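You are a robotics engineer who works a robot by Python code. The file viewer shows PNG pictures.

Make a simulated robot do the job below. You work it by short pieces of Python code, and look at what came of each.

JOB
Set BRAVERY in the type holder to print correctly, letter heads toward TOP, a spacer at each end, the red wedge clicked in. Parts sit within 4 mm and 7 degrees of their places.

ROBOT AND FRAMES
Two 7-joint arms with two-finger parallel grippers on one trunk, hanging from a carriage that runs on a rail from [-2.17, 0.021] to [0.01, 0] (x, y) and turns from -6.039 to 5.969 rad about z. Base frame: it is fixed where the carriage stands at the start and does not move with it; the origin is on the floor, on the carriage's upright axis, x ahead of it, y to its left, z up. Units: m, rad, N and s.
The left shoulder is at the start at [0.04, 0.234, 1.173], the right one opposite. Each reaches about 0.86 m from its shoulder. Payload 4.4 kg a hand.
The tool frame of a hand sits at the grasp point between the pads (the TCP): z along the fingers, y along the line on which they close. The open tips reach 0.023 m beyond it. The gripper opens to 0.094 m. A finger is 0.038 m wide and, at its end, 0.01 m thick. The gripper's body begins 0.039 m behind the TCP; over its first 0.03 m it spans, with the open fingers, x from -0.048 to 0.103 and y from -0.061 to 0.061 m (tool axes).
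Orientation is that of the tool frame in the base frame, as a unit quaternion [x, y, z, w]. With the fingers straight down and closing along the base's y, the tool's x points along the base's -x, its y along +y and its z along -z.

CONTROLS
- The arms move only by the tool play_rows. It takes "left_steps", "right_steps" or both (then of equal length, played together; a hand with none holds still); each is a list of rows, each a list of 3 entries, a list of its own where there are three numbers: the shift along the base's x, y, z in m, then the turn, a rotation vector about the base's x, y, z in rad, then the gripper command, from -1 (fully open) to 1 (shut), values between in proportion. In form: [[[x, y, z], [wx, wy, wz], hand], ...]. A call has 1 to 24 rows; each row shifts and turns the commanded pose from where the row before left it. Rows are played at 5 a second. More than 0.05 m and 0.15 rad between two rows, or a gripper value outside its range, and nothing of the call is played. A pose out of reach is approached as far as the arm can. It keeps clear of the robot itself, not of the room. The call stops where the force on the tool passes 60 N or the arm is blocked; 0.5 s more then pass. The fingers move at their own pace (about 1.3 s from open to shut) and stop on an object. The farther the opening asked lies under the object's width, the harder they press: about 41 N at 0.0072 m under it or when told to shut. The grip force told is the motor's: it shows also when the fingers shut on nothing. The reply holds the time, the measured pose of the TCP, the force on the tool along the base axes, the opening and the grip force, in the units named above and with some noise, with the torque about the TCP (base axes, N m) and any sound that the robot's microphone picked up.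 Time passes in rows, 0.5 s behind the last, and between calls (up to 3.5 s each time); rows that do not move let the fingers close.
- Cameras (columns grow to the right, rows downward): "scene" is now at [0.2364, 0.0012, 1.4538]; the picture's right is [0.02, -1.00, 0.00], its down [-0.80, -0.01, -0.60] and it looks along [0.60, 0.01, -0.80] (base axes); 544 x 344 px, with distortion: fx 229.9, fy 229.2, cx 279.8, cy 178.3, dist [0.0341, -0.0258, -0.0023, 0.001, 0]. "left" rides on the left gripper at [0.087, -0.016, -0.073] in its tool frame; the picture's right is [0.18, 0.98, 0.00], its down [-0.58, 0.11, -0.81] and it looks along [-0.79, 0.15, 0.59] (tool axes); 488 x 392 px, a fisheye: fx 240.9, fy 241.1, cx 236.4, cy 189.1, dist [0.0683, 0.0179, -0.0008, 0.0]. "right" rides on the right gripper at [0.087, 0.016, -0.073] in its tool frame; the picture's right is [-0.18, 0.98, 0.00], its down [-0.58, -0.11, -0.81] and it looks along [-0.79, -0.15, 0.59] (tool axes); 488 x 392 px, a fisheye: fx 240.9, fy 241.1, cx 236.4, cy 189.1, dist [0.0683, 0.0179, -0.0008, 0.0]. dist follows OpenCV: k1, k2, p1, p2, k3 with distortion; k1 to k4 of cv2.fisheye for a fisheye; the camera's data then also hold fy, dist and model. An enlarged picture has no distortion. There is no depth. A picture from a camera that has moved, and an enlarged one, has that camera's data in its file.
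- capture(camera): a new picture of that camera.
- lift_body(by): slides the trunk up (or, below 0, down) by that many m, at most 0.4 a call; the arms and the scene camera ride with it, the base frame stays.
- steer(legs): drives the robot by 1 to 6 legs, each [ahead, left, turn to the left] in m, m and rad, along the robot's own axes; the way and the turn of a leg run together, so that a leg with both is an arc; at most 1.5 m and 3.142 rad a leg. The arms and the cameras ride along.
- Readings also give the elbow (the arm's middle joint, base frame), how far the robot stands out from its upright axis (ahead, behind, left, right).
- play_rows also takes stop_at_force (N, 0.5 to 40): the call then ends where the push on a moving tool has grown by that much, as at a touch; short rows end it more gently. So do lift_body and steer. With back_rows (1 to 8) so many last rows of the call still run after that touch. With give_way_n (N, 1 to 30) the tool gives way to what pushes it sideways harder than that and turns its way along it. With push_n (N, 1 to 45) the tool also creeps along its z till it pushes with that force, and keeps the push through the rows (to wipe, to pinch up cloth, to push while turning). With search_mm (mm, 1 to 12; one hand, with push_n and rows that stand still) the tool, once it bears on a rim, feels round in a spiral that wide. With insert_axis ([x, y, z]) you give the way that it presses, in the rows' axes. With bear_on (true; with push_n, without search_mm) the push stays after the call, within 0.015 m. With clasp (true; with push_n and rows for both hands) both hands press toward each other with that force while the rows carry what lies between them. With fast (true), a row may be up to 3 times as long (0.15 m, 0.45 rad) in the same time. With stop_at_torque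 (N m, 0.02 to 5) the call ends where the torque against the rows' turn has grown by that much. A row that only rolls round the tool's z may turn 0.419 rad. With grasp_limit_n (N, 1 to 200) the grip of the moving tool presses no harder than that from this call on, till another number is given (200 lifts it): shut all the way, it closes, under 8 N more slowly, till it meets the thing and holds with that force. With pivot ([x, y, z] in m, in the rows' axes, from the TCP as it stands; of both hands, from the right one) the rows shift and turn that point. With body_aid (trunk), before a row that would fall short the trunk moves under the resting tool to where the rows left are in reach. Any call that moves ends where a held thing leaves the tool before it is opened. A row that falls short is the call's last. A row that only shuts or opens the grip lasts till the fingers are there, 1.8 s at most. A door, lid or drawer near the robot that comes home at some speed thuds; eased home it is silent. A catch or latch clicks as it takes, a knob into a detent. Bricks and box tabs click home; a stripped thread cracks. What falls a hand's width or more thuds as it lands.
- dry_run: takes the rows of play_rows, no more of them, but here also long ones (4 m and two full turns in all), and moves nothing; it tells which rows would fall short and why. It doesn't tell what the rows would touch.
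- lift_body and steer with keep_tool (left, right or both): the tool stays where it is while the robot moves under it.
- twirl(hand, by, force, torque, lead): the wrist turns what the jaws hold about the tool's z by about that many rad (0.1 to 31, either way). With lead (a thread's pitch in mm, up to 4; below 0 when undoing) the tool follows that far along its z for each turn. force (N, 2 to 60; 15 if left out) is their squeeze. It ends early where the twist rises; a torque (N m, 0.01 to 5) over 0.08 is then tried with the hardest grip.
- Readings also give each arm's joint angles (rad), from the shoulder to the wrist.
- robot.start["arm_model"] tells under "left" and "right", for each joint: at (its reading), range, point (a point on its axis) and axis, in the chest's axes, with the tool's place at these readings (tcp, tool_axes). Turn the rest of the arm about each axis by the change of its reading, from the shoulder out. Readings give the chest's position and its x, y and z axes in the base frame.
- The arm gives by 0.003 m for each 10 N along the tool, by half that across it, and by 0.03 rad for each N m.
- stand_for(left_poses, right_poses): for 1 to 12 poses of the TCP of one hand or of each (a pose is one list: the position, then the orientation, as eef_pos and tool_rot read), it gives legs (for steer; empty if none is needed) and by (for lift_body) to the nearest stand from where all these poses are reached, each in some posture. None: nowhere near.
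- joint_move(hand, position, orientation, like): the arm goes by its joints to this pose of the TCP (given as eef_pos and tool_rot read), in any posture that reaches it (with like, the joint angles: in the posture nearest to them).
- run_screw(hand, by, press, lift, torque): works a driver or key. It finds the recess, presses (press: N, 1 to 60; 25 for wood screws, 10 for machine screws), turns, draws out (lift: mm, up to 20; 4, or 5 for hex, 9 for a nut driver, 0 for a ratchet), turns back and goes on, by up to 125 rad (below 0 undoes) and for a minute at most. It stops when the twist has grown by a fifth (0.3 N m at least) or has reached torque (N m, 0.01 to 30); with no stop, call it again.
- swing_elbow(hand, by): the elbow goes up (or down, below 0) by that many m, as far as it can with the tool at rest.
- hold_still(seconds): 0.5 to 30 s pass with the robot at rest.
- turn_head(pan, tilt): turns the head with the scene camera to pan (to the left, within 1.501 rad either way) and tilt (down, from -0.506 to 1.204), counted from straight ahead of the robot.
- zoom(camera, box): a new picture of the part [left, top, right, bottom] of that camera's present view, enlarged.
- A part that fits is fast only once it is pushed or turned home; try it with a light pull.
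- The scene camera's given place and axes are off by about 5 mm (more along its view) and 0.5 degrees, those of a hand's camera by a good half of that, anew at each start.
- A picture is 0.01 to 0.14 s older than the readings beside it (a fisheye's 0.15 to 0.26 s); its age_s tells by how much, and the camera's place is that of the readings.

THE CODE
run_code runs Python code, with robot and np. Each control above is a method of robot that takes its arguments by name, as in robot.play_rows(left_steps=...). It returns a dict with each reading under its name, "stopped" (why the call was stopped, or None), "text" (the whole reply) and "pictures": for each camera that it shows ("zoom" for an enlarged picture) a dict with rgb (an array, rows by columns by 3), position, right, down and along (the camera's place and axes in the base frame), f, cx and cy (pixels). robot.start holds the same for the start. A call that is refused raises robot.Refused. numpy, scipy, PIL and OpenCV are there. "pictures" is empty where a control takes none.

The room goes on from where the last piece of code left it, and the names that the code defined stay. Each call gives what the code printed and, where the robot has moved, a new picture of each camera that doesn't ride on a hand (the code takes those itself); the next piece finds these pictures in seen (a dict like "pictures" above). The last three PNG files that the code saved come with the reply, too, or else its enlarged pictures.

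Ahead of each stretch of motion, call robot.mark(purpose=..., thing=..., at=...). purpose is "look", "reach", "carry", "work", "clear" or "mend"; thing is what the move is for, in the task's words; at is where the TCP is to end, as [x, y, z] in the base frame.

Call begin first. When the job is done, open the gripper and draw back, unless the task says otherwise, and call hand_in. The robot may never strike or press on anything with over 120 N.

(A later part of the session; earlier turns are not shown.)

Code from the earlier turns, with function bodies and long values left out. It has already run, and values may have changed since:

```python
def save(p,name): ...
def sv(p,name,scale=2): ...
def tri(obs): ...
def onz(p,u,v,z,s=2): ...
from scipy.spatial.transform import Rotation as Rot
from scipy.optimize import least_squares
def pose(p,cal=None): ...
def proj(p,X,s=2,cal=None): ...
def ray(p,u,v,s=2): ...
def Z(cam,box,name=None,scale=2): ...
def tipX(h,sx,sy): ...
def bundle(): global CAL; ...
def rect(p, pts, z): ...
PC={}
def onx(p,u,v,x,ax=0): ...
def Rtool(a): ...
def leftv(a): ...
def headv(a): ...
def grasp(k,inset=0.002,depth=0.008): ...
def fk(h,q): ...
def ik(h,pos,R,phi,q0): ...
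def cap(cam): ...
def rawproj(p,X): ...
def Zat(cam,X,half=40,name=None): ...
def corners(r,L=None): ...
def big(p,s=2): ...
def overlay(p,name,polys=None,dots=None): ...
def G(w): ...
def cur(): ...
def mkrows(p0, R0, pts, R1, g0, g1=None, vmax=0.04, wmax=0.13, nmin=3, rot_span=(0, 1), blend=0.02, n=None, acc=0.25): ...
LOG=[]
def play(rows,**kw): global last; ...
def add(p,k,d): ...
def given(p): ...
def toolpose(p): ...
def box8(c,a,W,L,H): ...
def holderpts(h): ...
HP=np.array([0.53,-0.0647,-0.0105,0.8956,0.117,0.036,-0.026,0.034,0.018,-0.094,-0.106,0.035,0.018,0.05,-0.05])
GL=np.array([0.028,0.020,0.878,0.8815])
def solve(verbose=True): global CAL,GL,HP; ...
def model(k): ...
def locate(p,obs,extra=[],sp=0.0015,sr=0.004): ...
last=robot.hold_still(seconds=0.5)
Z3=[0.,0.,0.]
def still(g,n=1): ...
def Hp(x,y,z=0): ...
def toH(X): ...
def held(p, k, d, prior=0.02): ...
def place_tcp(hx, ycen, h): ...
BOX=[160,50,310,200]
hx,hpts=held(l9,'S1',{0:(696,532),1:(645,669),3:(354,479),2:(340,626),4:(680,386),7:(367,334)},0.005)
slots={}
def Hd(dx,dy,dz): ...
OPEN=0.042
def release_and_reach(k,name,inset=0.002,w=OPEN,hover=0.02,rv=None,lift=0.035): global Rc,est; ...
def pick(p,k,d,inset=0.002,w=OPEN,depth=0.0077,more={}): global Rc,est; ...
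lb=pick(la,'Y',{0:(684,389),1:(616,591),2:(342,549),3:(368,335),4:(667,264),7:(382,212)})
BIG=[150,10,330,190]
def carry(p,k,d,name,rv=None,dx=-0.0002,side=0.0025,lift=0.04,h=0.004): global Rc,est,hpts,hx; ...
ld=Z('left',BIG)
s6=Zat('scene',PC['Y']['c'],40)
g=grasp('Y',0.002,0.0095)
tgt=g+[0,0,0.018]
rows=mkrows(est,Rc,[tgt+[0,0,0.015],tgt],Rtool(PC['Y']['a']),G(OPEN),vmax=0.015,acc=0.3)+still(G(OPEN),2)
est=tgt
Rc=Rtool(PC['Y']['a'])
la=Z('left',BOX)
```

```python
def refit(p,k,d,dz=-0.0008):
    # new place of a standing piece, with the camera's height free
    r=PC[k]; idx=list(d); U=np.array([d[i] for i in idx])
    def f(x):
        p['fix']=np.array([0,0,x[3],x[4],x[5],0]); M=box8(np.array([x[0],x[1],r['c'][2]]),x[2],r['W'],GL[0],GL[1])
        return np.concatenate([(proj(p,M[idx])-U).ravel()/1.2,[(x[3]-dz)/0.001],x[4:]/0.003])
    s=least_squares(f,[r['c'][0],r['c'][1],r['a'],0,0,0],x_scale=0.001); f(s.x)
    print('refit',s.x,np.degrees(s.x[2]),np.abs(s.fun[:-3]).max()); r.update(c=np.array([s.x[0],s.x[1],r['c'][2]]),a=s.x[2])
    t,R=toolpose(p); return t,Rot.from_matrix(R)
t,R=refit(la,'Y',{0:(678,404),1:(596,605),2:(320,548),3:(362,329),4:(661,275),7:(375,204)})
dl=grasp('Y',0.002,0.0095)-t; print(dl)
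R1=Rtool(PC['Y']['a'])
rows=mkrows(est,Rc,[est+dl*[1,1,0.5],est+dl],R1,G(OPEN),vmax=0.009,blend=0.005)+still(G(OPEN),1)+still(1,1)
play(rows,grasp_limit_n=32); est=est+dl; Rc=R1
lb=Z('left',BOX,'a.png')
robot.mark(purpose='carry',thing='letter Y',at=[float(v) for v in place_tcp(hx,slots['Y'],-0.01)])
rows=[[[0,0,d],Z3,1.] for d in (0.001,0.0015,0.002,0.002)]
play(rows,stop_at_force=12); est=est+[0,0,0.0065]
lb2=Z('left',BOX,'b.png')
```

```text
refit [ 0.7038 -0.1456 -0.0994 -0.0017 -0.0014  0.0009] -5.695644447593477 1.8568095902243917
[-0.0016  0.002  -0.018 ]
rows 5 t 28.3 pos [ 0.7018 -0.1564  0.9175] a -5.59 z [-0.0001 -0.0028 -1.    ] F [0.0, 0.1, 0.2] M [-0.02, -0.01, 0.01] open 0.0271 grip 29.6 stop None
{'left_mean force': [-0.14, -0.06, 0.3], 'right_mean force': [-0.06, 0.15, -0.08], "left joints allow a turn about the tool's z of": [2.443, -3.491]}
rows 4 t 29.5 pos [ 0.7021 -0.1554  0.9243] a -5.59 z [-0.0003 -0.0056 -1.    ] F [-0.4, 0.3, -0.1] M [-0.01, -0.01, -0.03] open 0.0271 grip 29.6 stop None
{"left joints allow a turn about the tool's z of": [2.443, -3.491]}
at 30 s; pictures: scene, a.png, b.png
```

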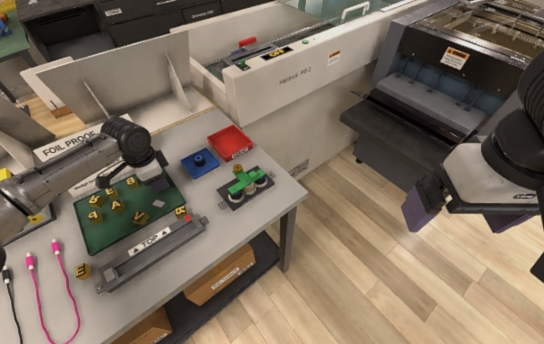

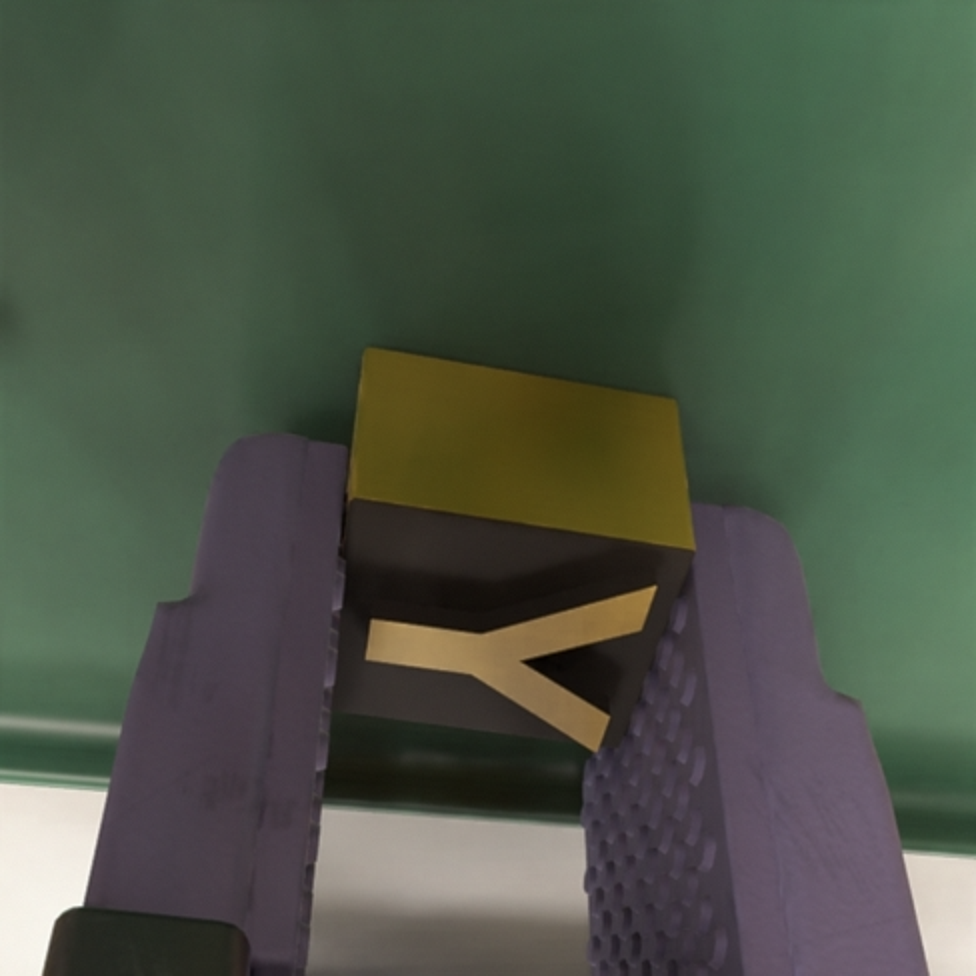

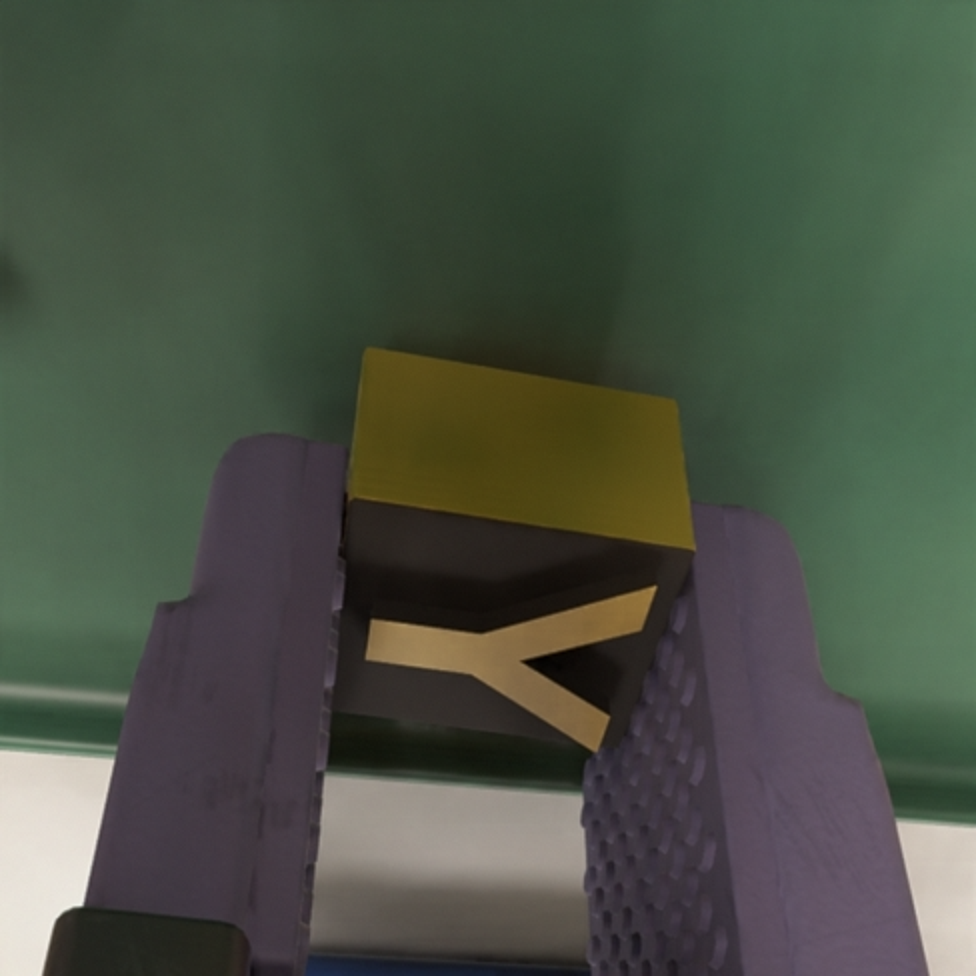

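```python
def carry(p,k,d,name,rv=None,dx=-0.0002,side=0.0025,top=0.952,h=0.004,vmax=0.022):
    global est,Rc,hx,hpts
    hx,hpts=held(p,k,d,0.005)
    tgt=place_tcp(hx,slots[k]-side,h)+Hd(dx,0,0)
    robot.mark(purpose='carry',thing=name,at=[float(v) for v in place_tcp(hx,slots[k],-0.01)])
    rows=mkrows(est,Rc,[np.array([est[0],est[1],top]),np.array([tgt[0],tgt[1],top]),tgt],Rtool(HP[2]) if rv is None else rv,1,vmax=vmax,wmax=0.145,rot_span=(0.1,0.97),acc=0.35,blend=0.015)+still(1,2)
    assert len(rows)<=24,len(rows)
    dd=robot.dry_run(left_steps=rows)['text']; assert 'every row' in dd,dd
    r=play(rows); est=tgt; Rc=Rtool(HP[2]); print('aim',tgt)
    if r['stopped']: est,Rc=cur()
    return Z('left',BIG,'a.png')
lc=carry(lb2,'Y',{0:(695,550),3:(351,498),2:(331,711),4:(678,400),7:(365,347)},'letter Y')
```

```text
held Y [ 0.0087  0.0003  0.0138  0.0003  0.005  -0.0083] res 3.6
rows 21 t 33.8 pos [ 0.5281 -0.      0.9356] a -0.97 z [-0.0028  0.0029 -1.    ] F [0.3, -0.4, -0.9] M [-0.02, 0.02, 0.01] open 0.0271 grip 30.4 stop None
{'left_mean force': [0.24, 0.21, -1.78], 'right_mean force': [0.3, -0.01, 0.35], "left joints allow a turn about the tool's z of": [2.967, -2.967]}
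aim [0.5292 0.0005 0.9348]
at 34 s; pictures: scene, a.png
```

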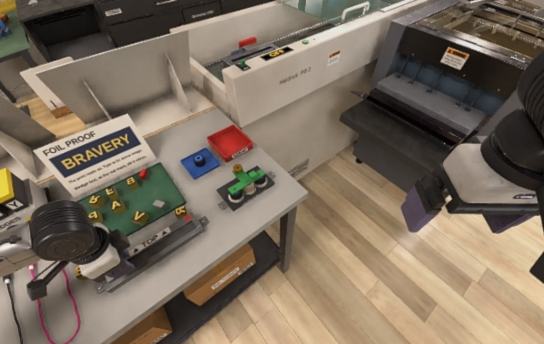

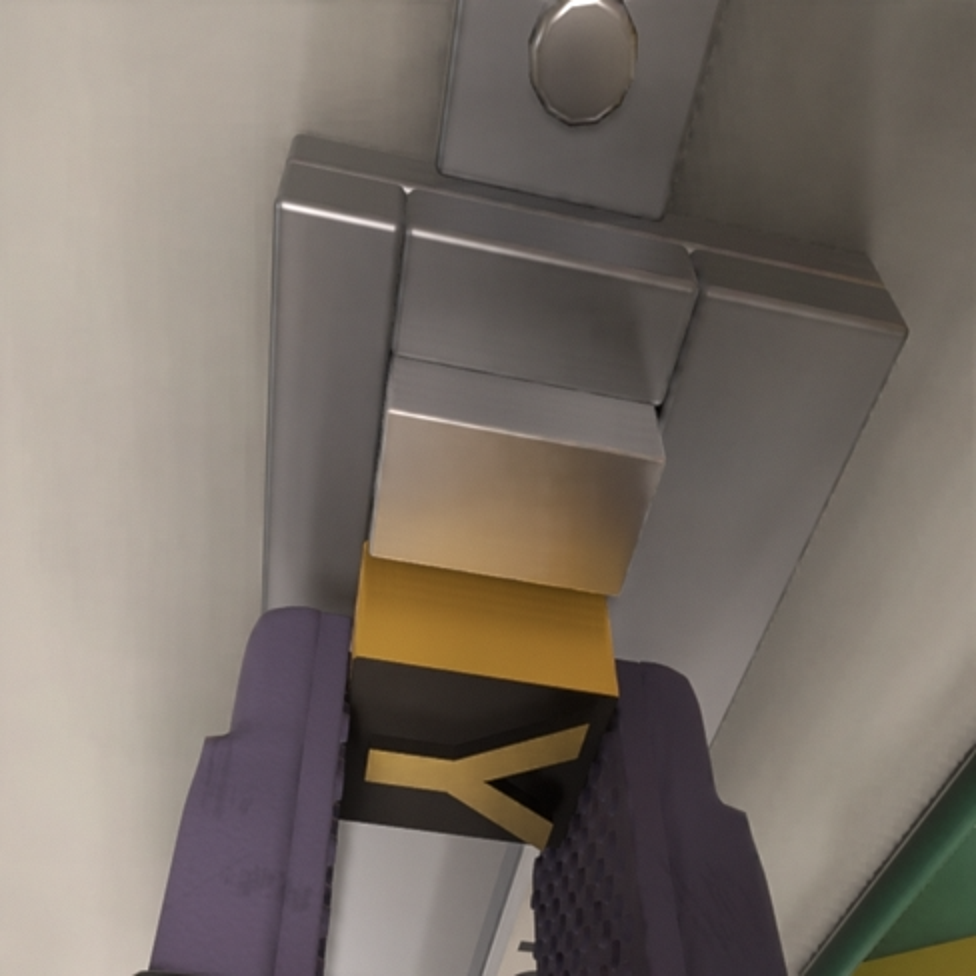

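```python
LM={'NL':(-0.0259,0.1168,-0.0002),'FL':(0.0358,0.1168,-0.0002),'sn':(-0.01425,0.1165,-0.0003),'sf':(0.01425,0.1165,-0.0003),'in':(-0.01425,0.106,0),'if':(0.01425,0.106,0),'bn':(-0.01425,0.117,-0.0098),'bf':(0.01425,0.117,-0.0098)}
def locH(p,pts,lines=[],sp=0.0015,sr=0.003):
    X=np.array([Hp(*LM[k]) if isinstance(k,str) else k for k,_ in pts]); U=np.array([uv for _,uv in pts])
    def f(x):
        p['fix']=x; r=[(proj(p,X)-U).ravel()/1.5,x[:3]/sp,x[3:]/sr]
        for xl,uvs in lines: r.append([(toH(onz(p,u,v,HP[3]))[0]-xl)/0.00012 for u,v in uvs])
        return np.concatenate(r)
    s=least_squares(f,np.zeros(6),x_scale=0.001,loss='soft_l1'); r=f(s.x); t,R=toolpose(p)
    print('fix',s.x,'TCP',t,'z',R[:,2],'\nres',(proj(p,X)-U).round(0).tolist(),r[2*len(X)+6:].round(1))
    return t,Rot.from_matrix(R)
def report(t,R):
    pc=toH(R.apply(hpts)+t)*1e3; b=pc[4:]
    yaw=np.degrees(np.arctan2(*( (b[0]+b[1]-b[2]-b[3])[[1,0]] )))
    print('foot centre',b.mean(0),'yaw %.2f'%yaw,'x of corners',b[:,0],'top centre',pc[:4].mean(0)); return b.mean(0)/1e3,yaw
hx,hpts=held(lc,'Y',{0:(619,697),3:(353,656),2:(339,819),7:(364,541)},0.004)
t,R=locH(lc,[('NL',(276,203)),('FL',(908,331)),('sn',(405,231)),('sf',(698,288)),('in',(394,353)),('if',(661,405)),('bn',(408,191)),('bf',(691,249))])
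report(t,R)
for uv in [(272,300),(267,450),(263,590),(850,452),(780,600),(712,745),(380,455),(370,530)]: print(uv,toH(onz(lc,*uv,HP[3]))*1e3)
print([toH(onz(lc,*uv,HP[3]+0.010))*1e3 for uv in [(388,410),(664,460),(622,597),(369,555)]])
le=Z('left',[195,75,255,135],'a.png')
```

```text
held Y [ 0.0086  0.0002  0.0139  0.0014  0.0027 -0.0053] res 3.8
fix [-0.0005 -0.0006 -0.0013  0.0009 -0.0001 -0.0051] TCP [0.5285 0.0011 0.9343] z [ 0.0014  0.0062 -1.    ] 
res [[1.0, -0.0], [-0.0, 2.0], [-0.0, 1.0], [1.0, 5.0], [-3.0, -0.0], [3.0, -1.0], [1.0, -2.0], [-3.0, -1.0]] []
foot centre [-0.8343 75.3157  3.4473] yaw -0.18 x of corners [ 13.0009  12.9252 -14.6695 -14.5938] top centre [-0.8325 75.1343 23.6436]
(272, 300) [-26.0906 108.7218   0.    ]
(267, 450) [-26.1286  93.8546   0.    ]
(263, 590) [-26.094   76.5778   0.    ]
(850, 452) [ 35.6136 104.7165   0.    ]
(780, 600) [35.6247 86.2495  0.    ]
(712, 745) [35.7179 62.9906  0.    ]
(380, 455) [-14.1264  95.4552   0.    ]
(370, 530) [-14.2658  86.5852   0.    ]
[array([-13.9959, 105.1868,  10.    ]), array([ 13.394 , 105.1821,  10.    ]), array([13.8069, 89.6143, 10.    ]), array([-14.1811,  89.7655,  10.    ])]
at 34 s; pictures: a.png
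```

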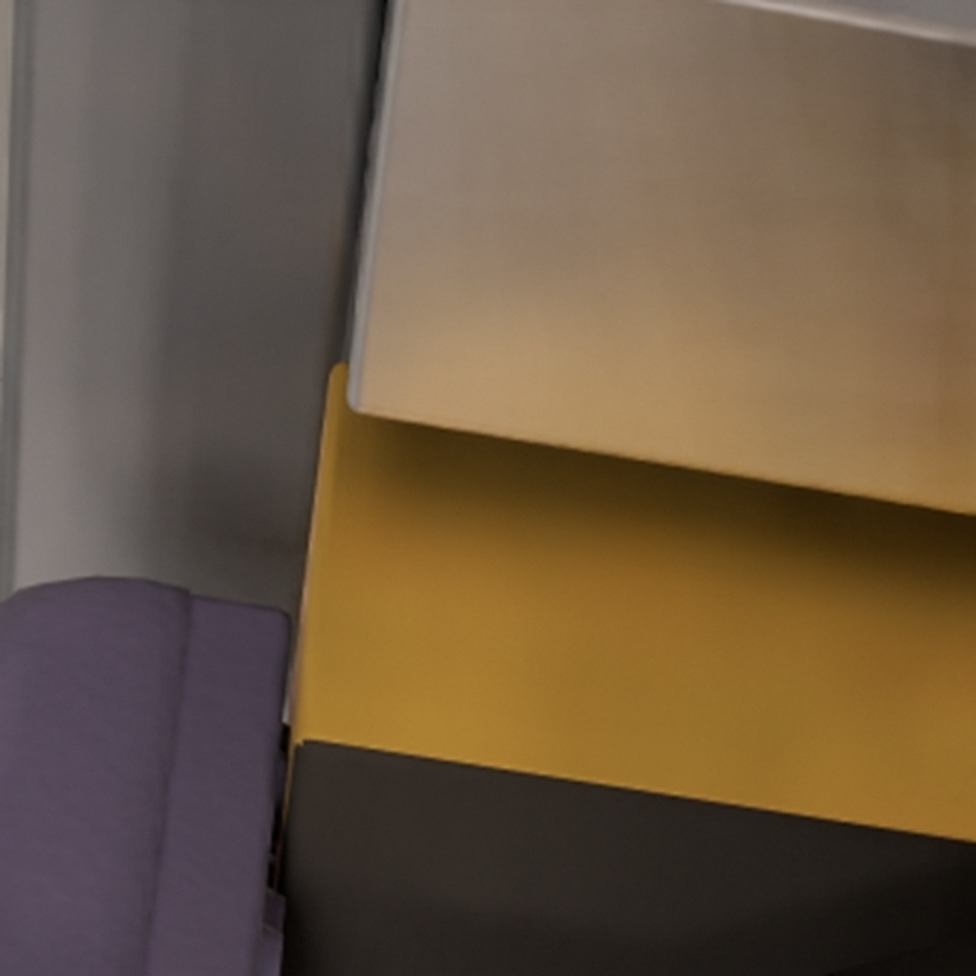

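```python
def step(dx,dy,dz,n=2,dyaw=0,settle=1,**kw):
    global est,Rc
    rows=[[Hd(dx/n,dy/n,dz/n),[0.,0.,float(dyaw/n)],1.] for _ in range(n)]+still(1,settle)
    r=play(rows,**kw); est=est+Hd(dx,dy,dz); return r
step(0.0009,0.001,-0.002,dyaw=0.003)
le=Z('left',[195,75,255,135],'b.png'); lc=Z('left',BIG,'a.png')
```

```text
rows 3 t 34.5 pos [0.5292 0.0012 0.9327] a -0.32 z [ 0.0057 -0.     -1.    ] F [-0.7, -1.0, -1.9] M [0.0, 0.05, 0.01] open 0.0271 grip 30.0 stop None
{"left joints allow a turn about the tool's z of": [2.967, -2.967]}
at 35 s; pictures: scene, b.png, a.png
```

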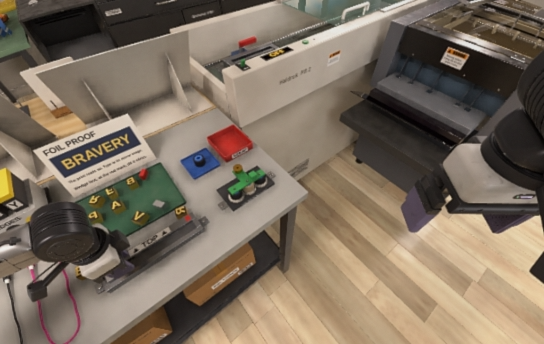

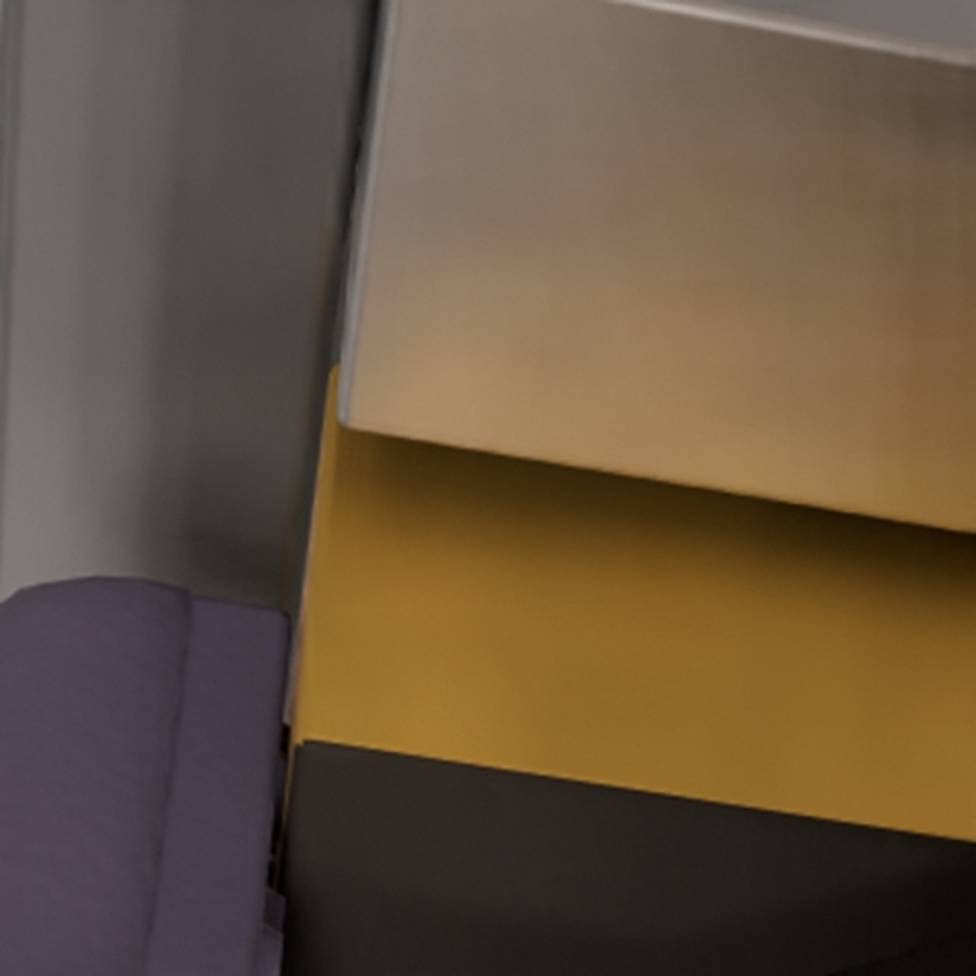

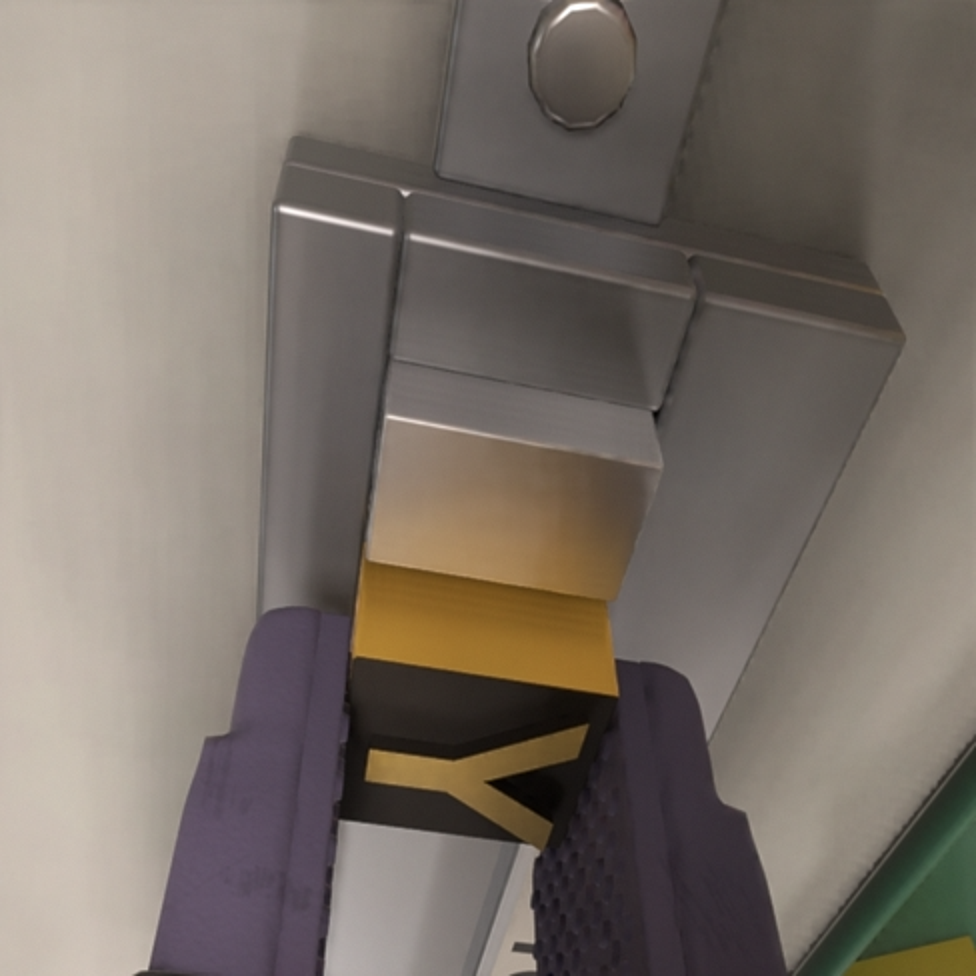

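```python
last=robot.hold_still(seconds=0.5); print(last['left_eef_pos'],cur()[1].as_matrix()[:,2],last['clock'],last.get('left_mean force'))
le=Z('left',[195,75,255,135],'b.png'); lc=Z('left',BIG,'a.png')
```

```text
[0.5291, 0.0011, 0.9327] [ 0.0057 -0.     -1.    ] 35.0 [-0.02, 0.06, -1.5]
at 35 s; pictures: scene, b.png, a.png
```

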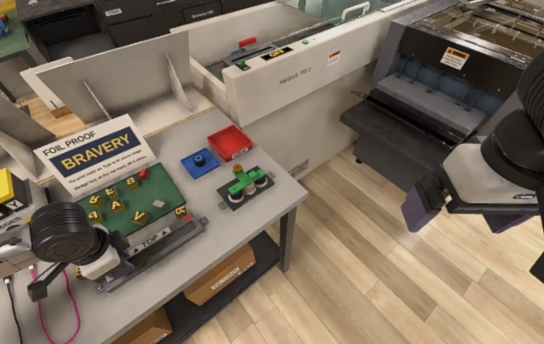

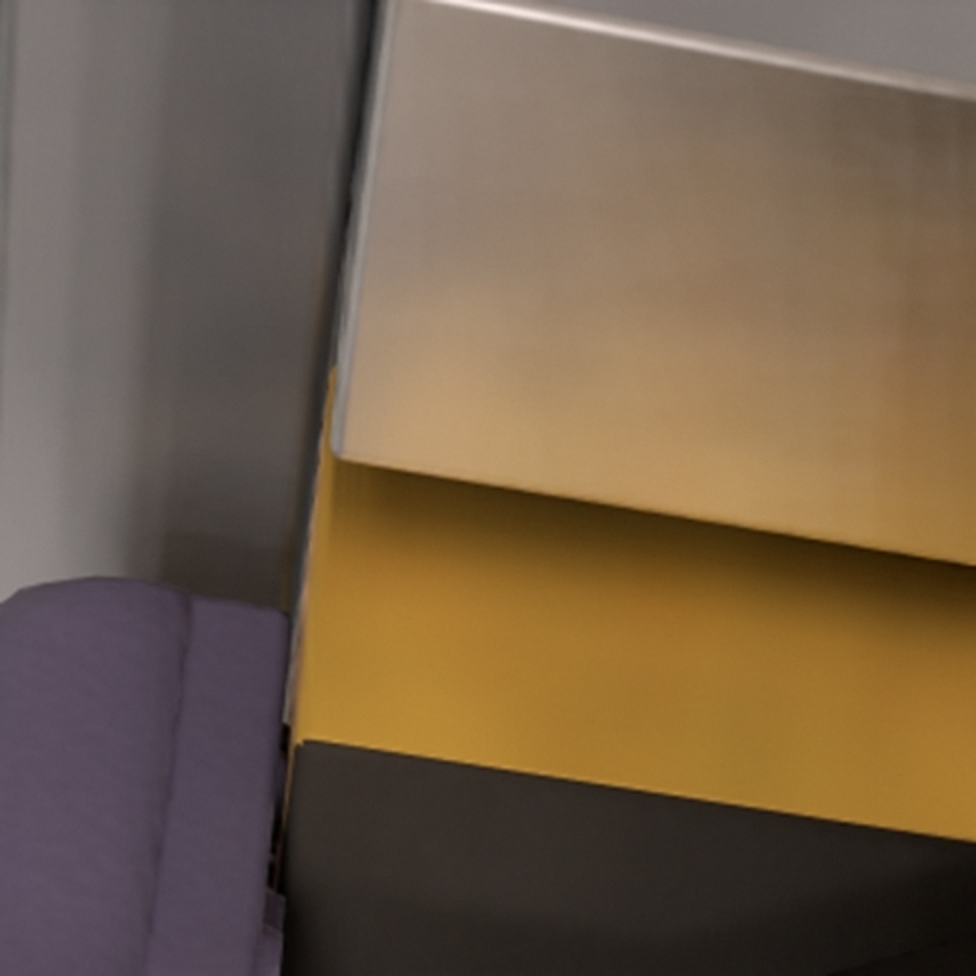

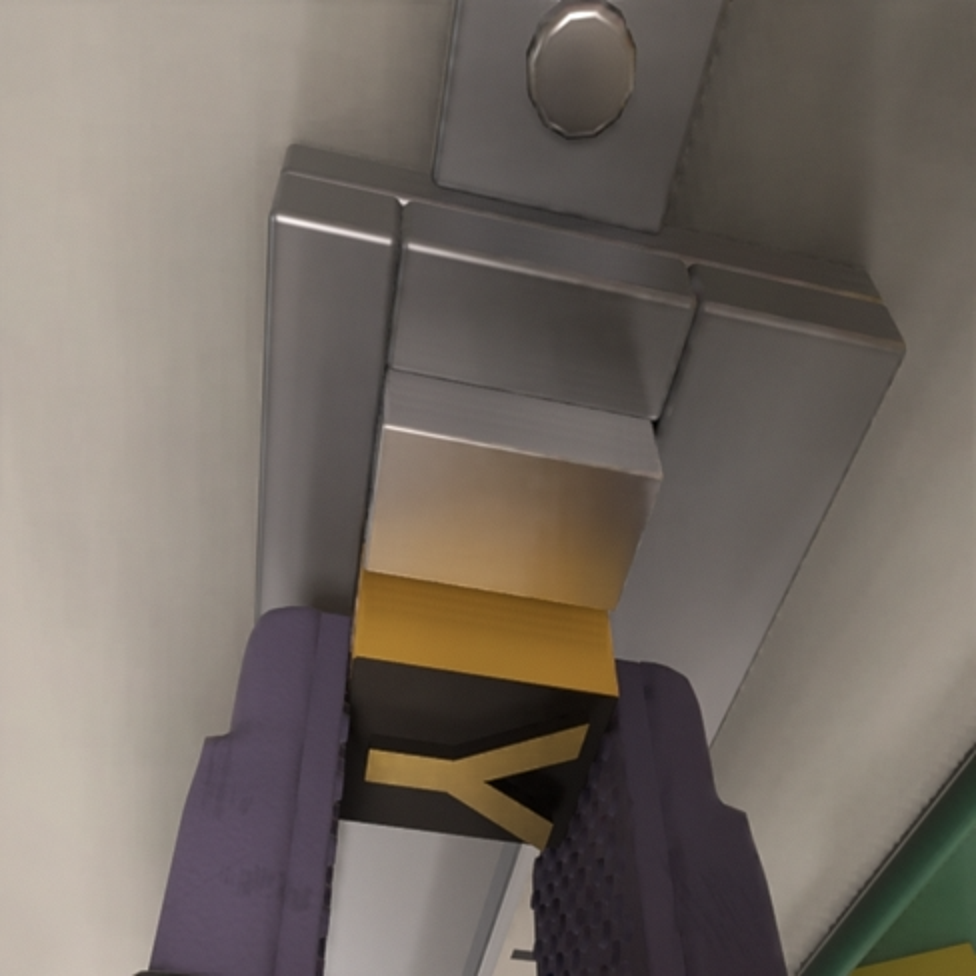

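```python
t,R=locH(lc,[('NL',(270,216)),('FL',(906,351)),('sn',(399,245)),('sf',(697,303)),('in',(388,366)),('if',(658,421)),('bn',(403,202)),('bf',(689,263))],[(-0.0261,[(261,450),(257,600)]),(0.0357,[(711,750)])])
b,yaw=report(t,R)
def insert(b,k,dx=None,dyaw=0,extra=0.0003):
    global est
    dx=-b[0] if dx is None else dx; dy=slots[k]-b[1]; h=b[2]
    d1=max(h-0.0012,0.0002); rows=[[Hd(dx,0,-d1*0.6),[0.,0.,float(dyaw)],1.],[Hd(0,0,-d1*0.4),Z3,1.]]
    rows+=[[Hd(0,0,-0.001),Z3,1.] for _ in range(3)]
    rest=h-d1-0.003+0.0098+extra; n=5
    rows+=[[Hd(0,dy/n,-rest/n),Z3,1.] for _ in range(n)]+still(1,3)
    r=play(rows,stop_at_force=4.5)
    if r['stopped']: est=cur()[0]
    else: est=est+np.sum([q[0] for q in rows],0)
    return Z('left',BIG,'a.png')
assert abs(b[0])<0.0008
lf=insert(b,'Y',dx=0.0005)
```

```text
fix [-0.0005  0.0008 -0.0001  0.0015  0.0017 -0.0041] TCP [0.529  0.0017 0.9321] z [ 0.0072  0.0004 -1.    ] 
res [[1.0, 0.0], [1.0, -1.0], [1.0, 2.0], [0.0, 6.0], [-2.0, 1.0], [3.0, -1.0], [1.0, -1.0], [-3.0, -1.0]] [0.2 1.4 0.4]
foot centre [-0.2256 75.7801  1.2526] yaw 0.31 x of corners [ 13.5061  13.6366 -13.9573 -14.0878] top centre [-0.3426 75.7154 21.4493]
rows 13 t 37.1 pos [0.5289 0.0018 0.9309] a -0.32 z [ 0.0028 -0.     -1.    ] F [0.4, 0.5, -1.0] M [-0.04, 0.01, 0.01] open 0.0271 grip 29.5 stop stopped in row 8 (left hand): the force on the tool changed by as much as was asked; the commanded pose now lies on the row's line, as far along as the tool got
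{"left joints allow a turn about the tool's z of": [2.967, -2.967], 'stopped in row 8 (left hand)': "the force on the tool changed by as much as was asked; the commanded pose now lies on the row's line, as far along as the tool got"}
at 37 s; pictures: scene, a.png
```

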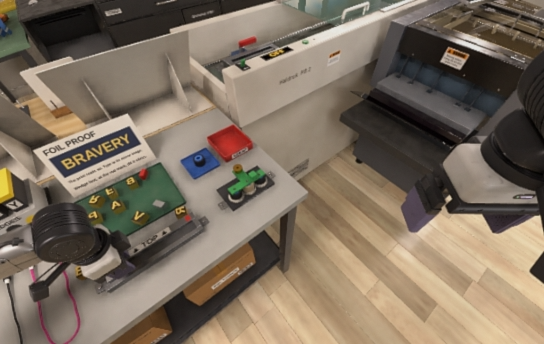

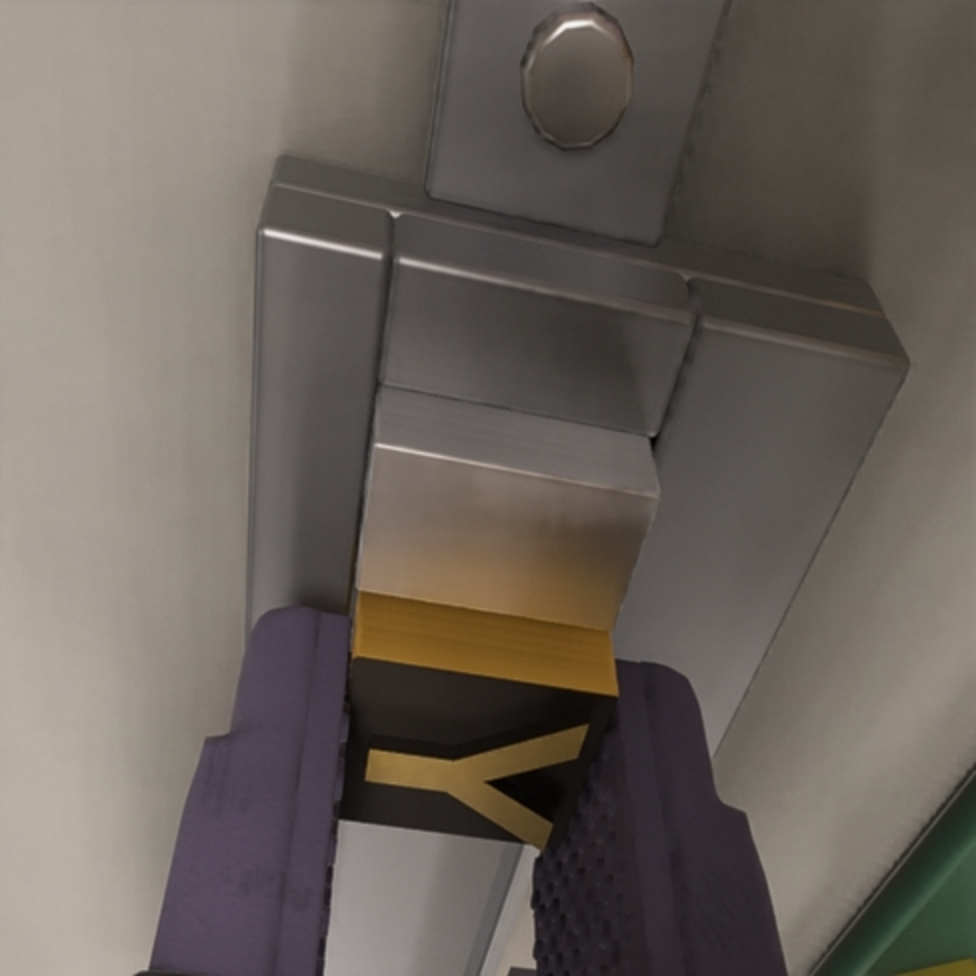

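```python
t,R=locH(lf,[('NL',(257,229)),('FL',(910,365)),('sn',(390,258)),('sf',(695,317)),('in',(379,381)),('if',(655,437)),('bn',(395,214)),('bf',(687,276))],[(-0.0261,[(251,450),(247,630)]),(0.0357,[(716,758)])])
b,yaw=report(t,R)
le=Z('left',[195,75,255,135],'b.png'); lc=Z('left',BIG,'a.png'); lg=Z('left',[190,130,270,210],'c.png')
```

```text
fix [ 0.0005 -0.001  -0.0014  0.0017  0.0019 -0.0081] TCP [0.5297 0.0016 0.9284] z [ 0.0052  0.0006 -1.    ] 
res [[2.0, 0.0], [1.0, -0.0], [1.0, 2.0], [1.0, 6.0], [-2.0, 1.0], [4.0, -2.0], [1.0, -1.0], [-2.0, -1.0]] [0.3 0.8 0.9]
foot centre [ 0.4329 75.6425 -2.4185] yaw 0.22 x of corners [ 14.1853  14.275  -13.3194 -13.4091] top centre [ 0.3552 75.5749 17.7783]
at 37 s; pictures: b.png, a.png, c.png
```

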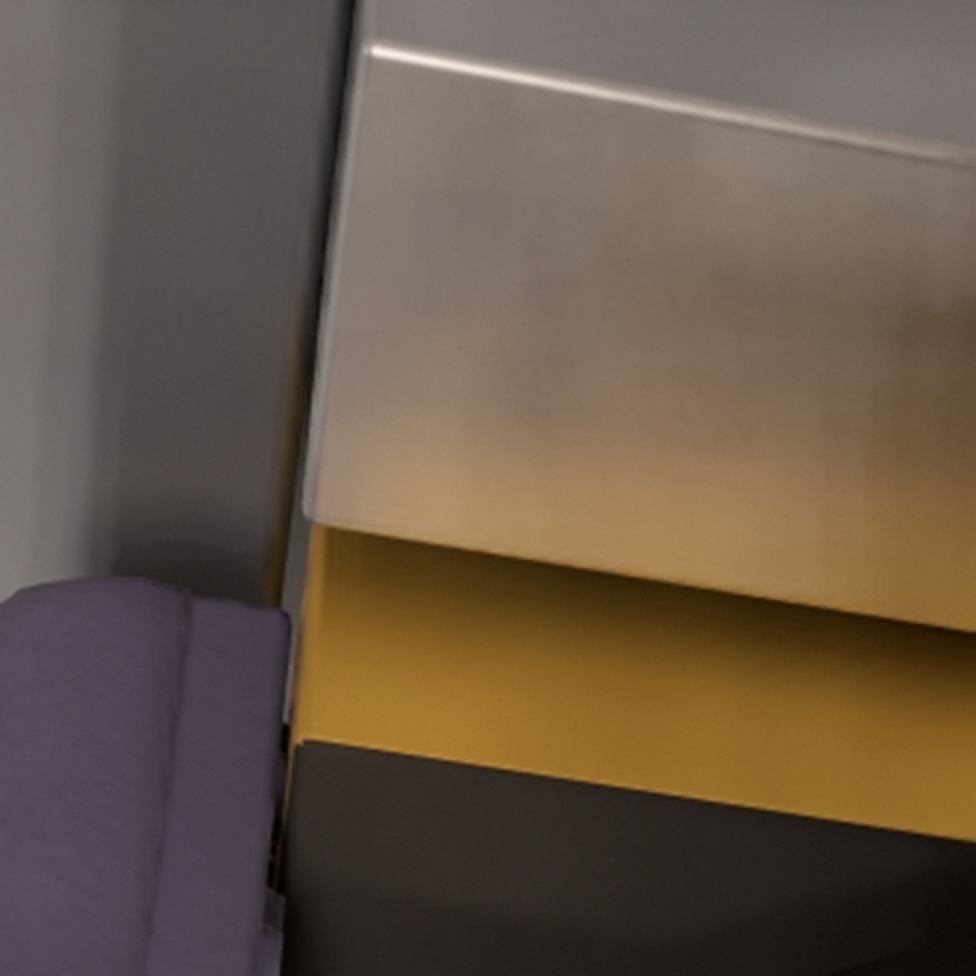

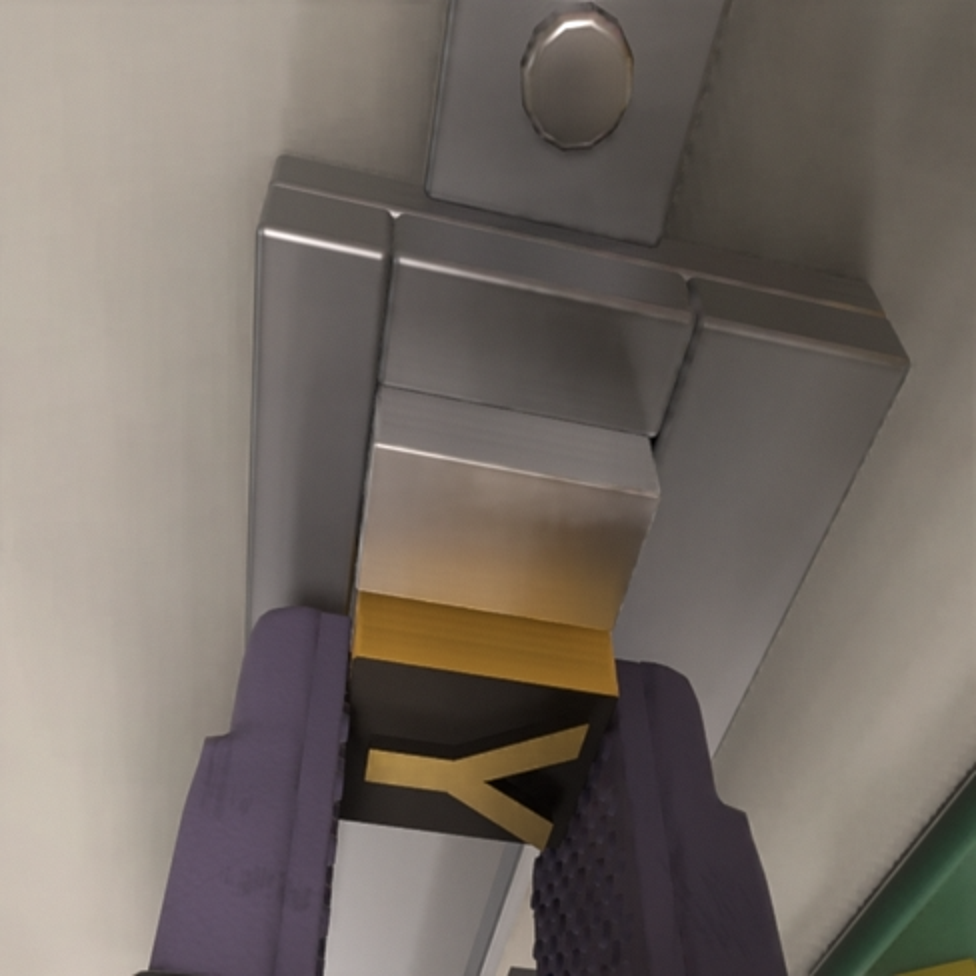

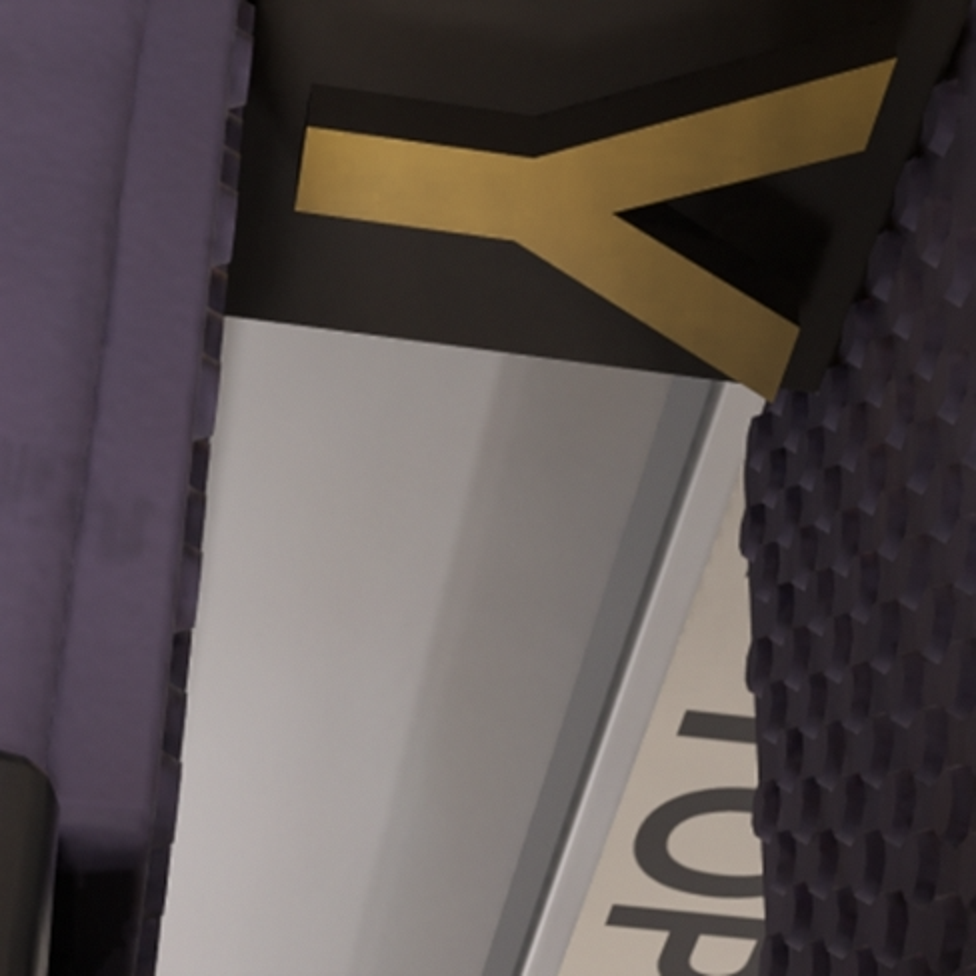

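```python
step(-0.00045,0,0.0002,n=1,dyaw=-0.002,settle=4)
lf=Z('left',BIG,'a.png'); le=Z('left',[195,75,255,135],'b.png')
```

```text
rows 5 t 38.1 pos [0.5293 0.002  0.9313] a -0.32 z [ 0.0057 -0.     -1.    ] F [0.5, -0.3, -1.6] M [-0.06, 0.0, -0.01] open 0.0271 grip 29.9 stop None
{'left_mean force': [-0.34, 0.36, -0.97], 'right_mean force': [-0.12, 0.04, 0.0], "left joints allow a turn about the tool's z of": [2.967, -2.967]}
at 38 s; pictures: scene, a.png, b.png
```

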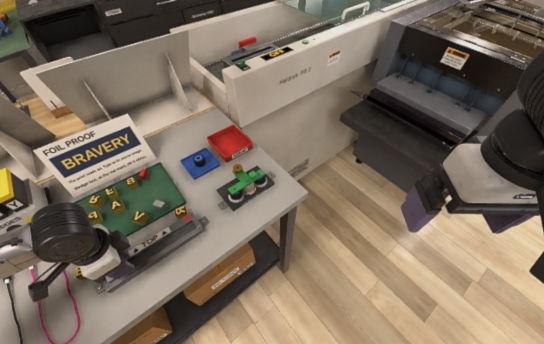

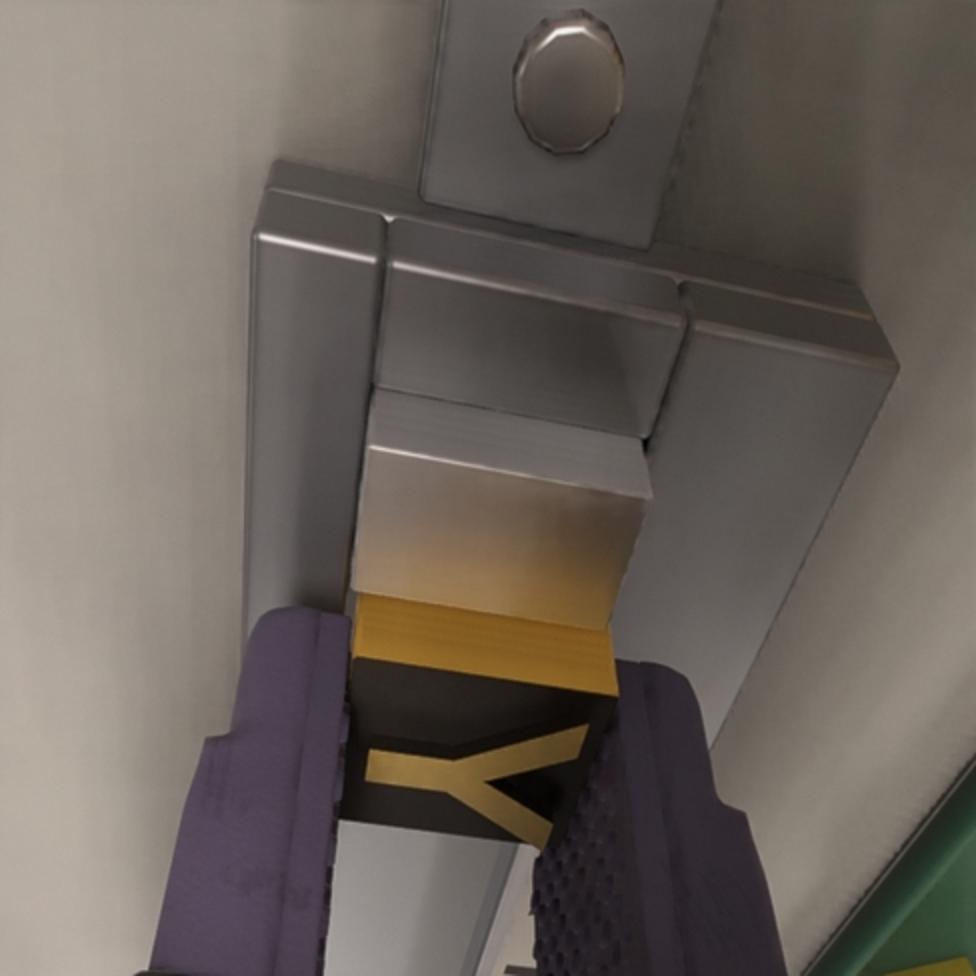

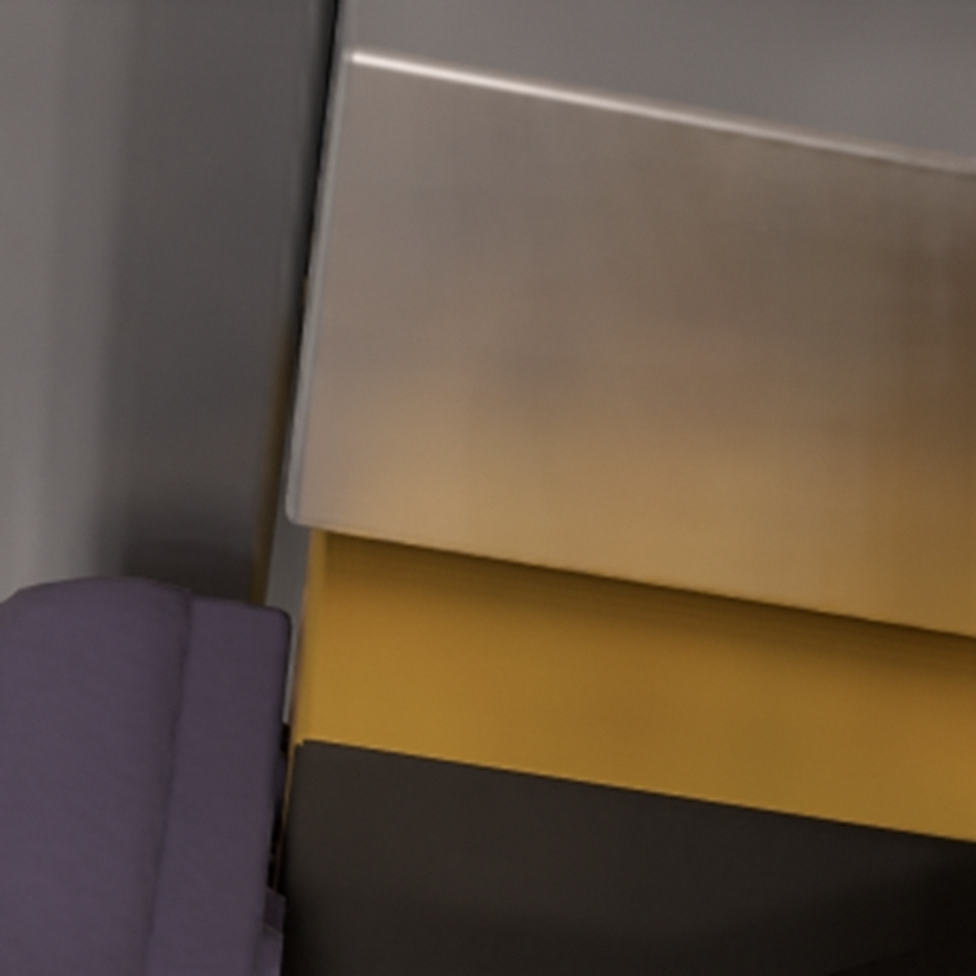

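```python
t,R=locH(lf,[('NL',(252,234)),('FL',(900,367)),('sn',(384,263)),('sf',(686,320)),('in',(372,385)),('if',(648,438)),('bn',(388,219)),('bf',(678,280))],[(-0.0261,[(246,450),(243,630)]),(0.0357,[(711,750)])])
b,yaw=report(t,R)
rows=[[Hd(-0.0004,0,-0.0004),Z3,1.],[Hd(-0.0004,0,-0.0003),Z3,1.],[Hd(-0.0003,0,-0.0002),Z3,1.],[Hd(-0.0002,0,-0.0002),Z3,1.],[Hd(0,0,-0.0005),Z3,1.],[Hd(0,0,-0.0008),Z3,1.],[Hd(0,0,-0.001),Z3,1.],[Hd(0,0,-0.001),Z3,1.]]+still(1,4)
r=play(rows,stop_at_force=7)
lf=Z('left',BIG,'a.png')
```

```text
fix [ 0.0004 -0.0003 -0.0011  0.0005 -0.     -0.0074] TCP [0.5302 0.0024 0.9293] z [ 0.0089 -0.0007 -1.    ] 
res [[1.0, -0.0], [-1.0, 0.0], [1.0, 1.0], [0.0, 7.0], [-1.0, -0.0], [3.0, -1.0], [1.0, -2.0], [-3.0, -2.0]] [ 0.1  1.  -0.2]
foot centre [ 0.9979 76.3851 -1.5582] yaw 0.27 x of corners [ 14.7394  14.8501 -12.7436 -12.8543] top centre [ 0.8451 76.3417 18.6382]
rows 12 t 40.7 pos [0.5288 0.0018 0.9252] a -0.49 z [ 0.0071 -0.0014 -1.    ] F [2.0, -0.7, -1.2] M [-0.03, -0.06, -0.04] open 0.0271 grip 29.9 stop None
{'left_mean force': [1.9, -0.31, -0.53], 'right_mean force': [0.04, 0.05, -0.26], "left joints allow a turn about the tool's z of": [2.967, -2.967]}
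at 41 s; pictures: scene, a.png
```

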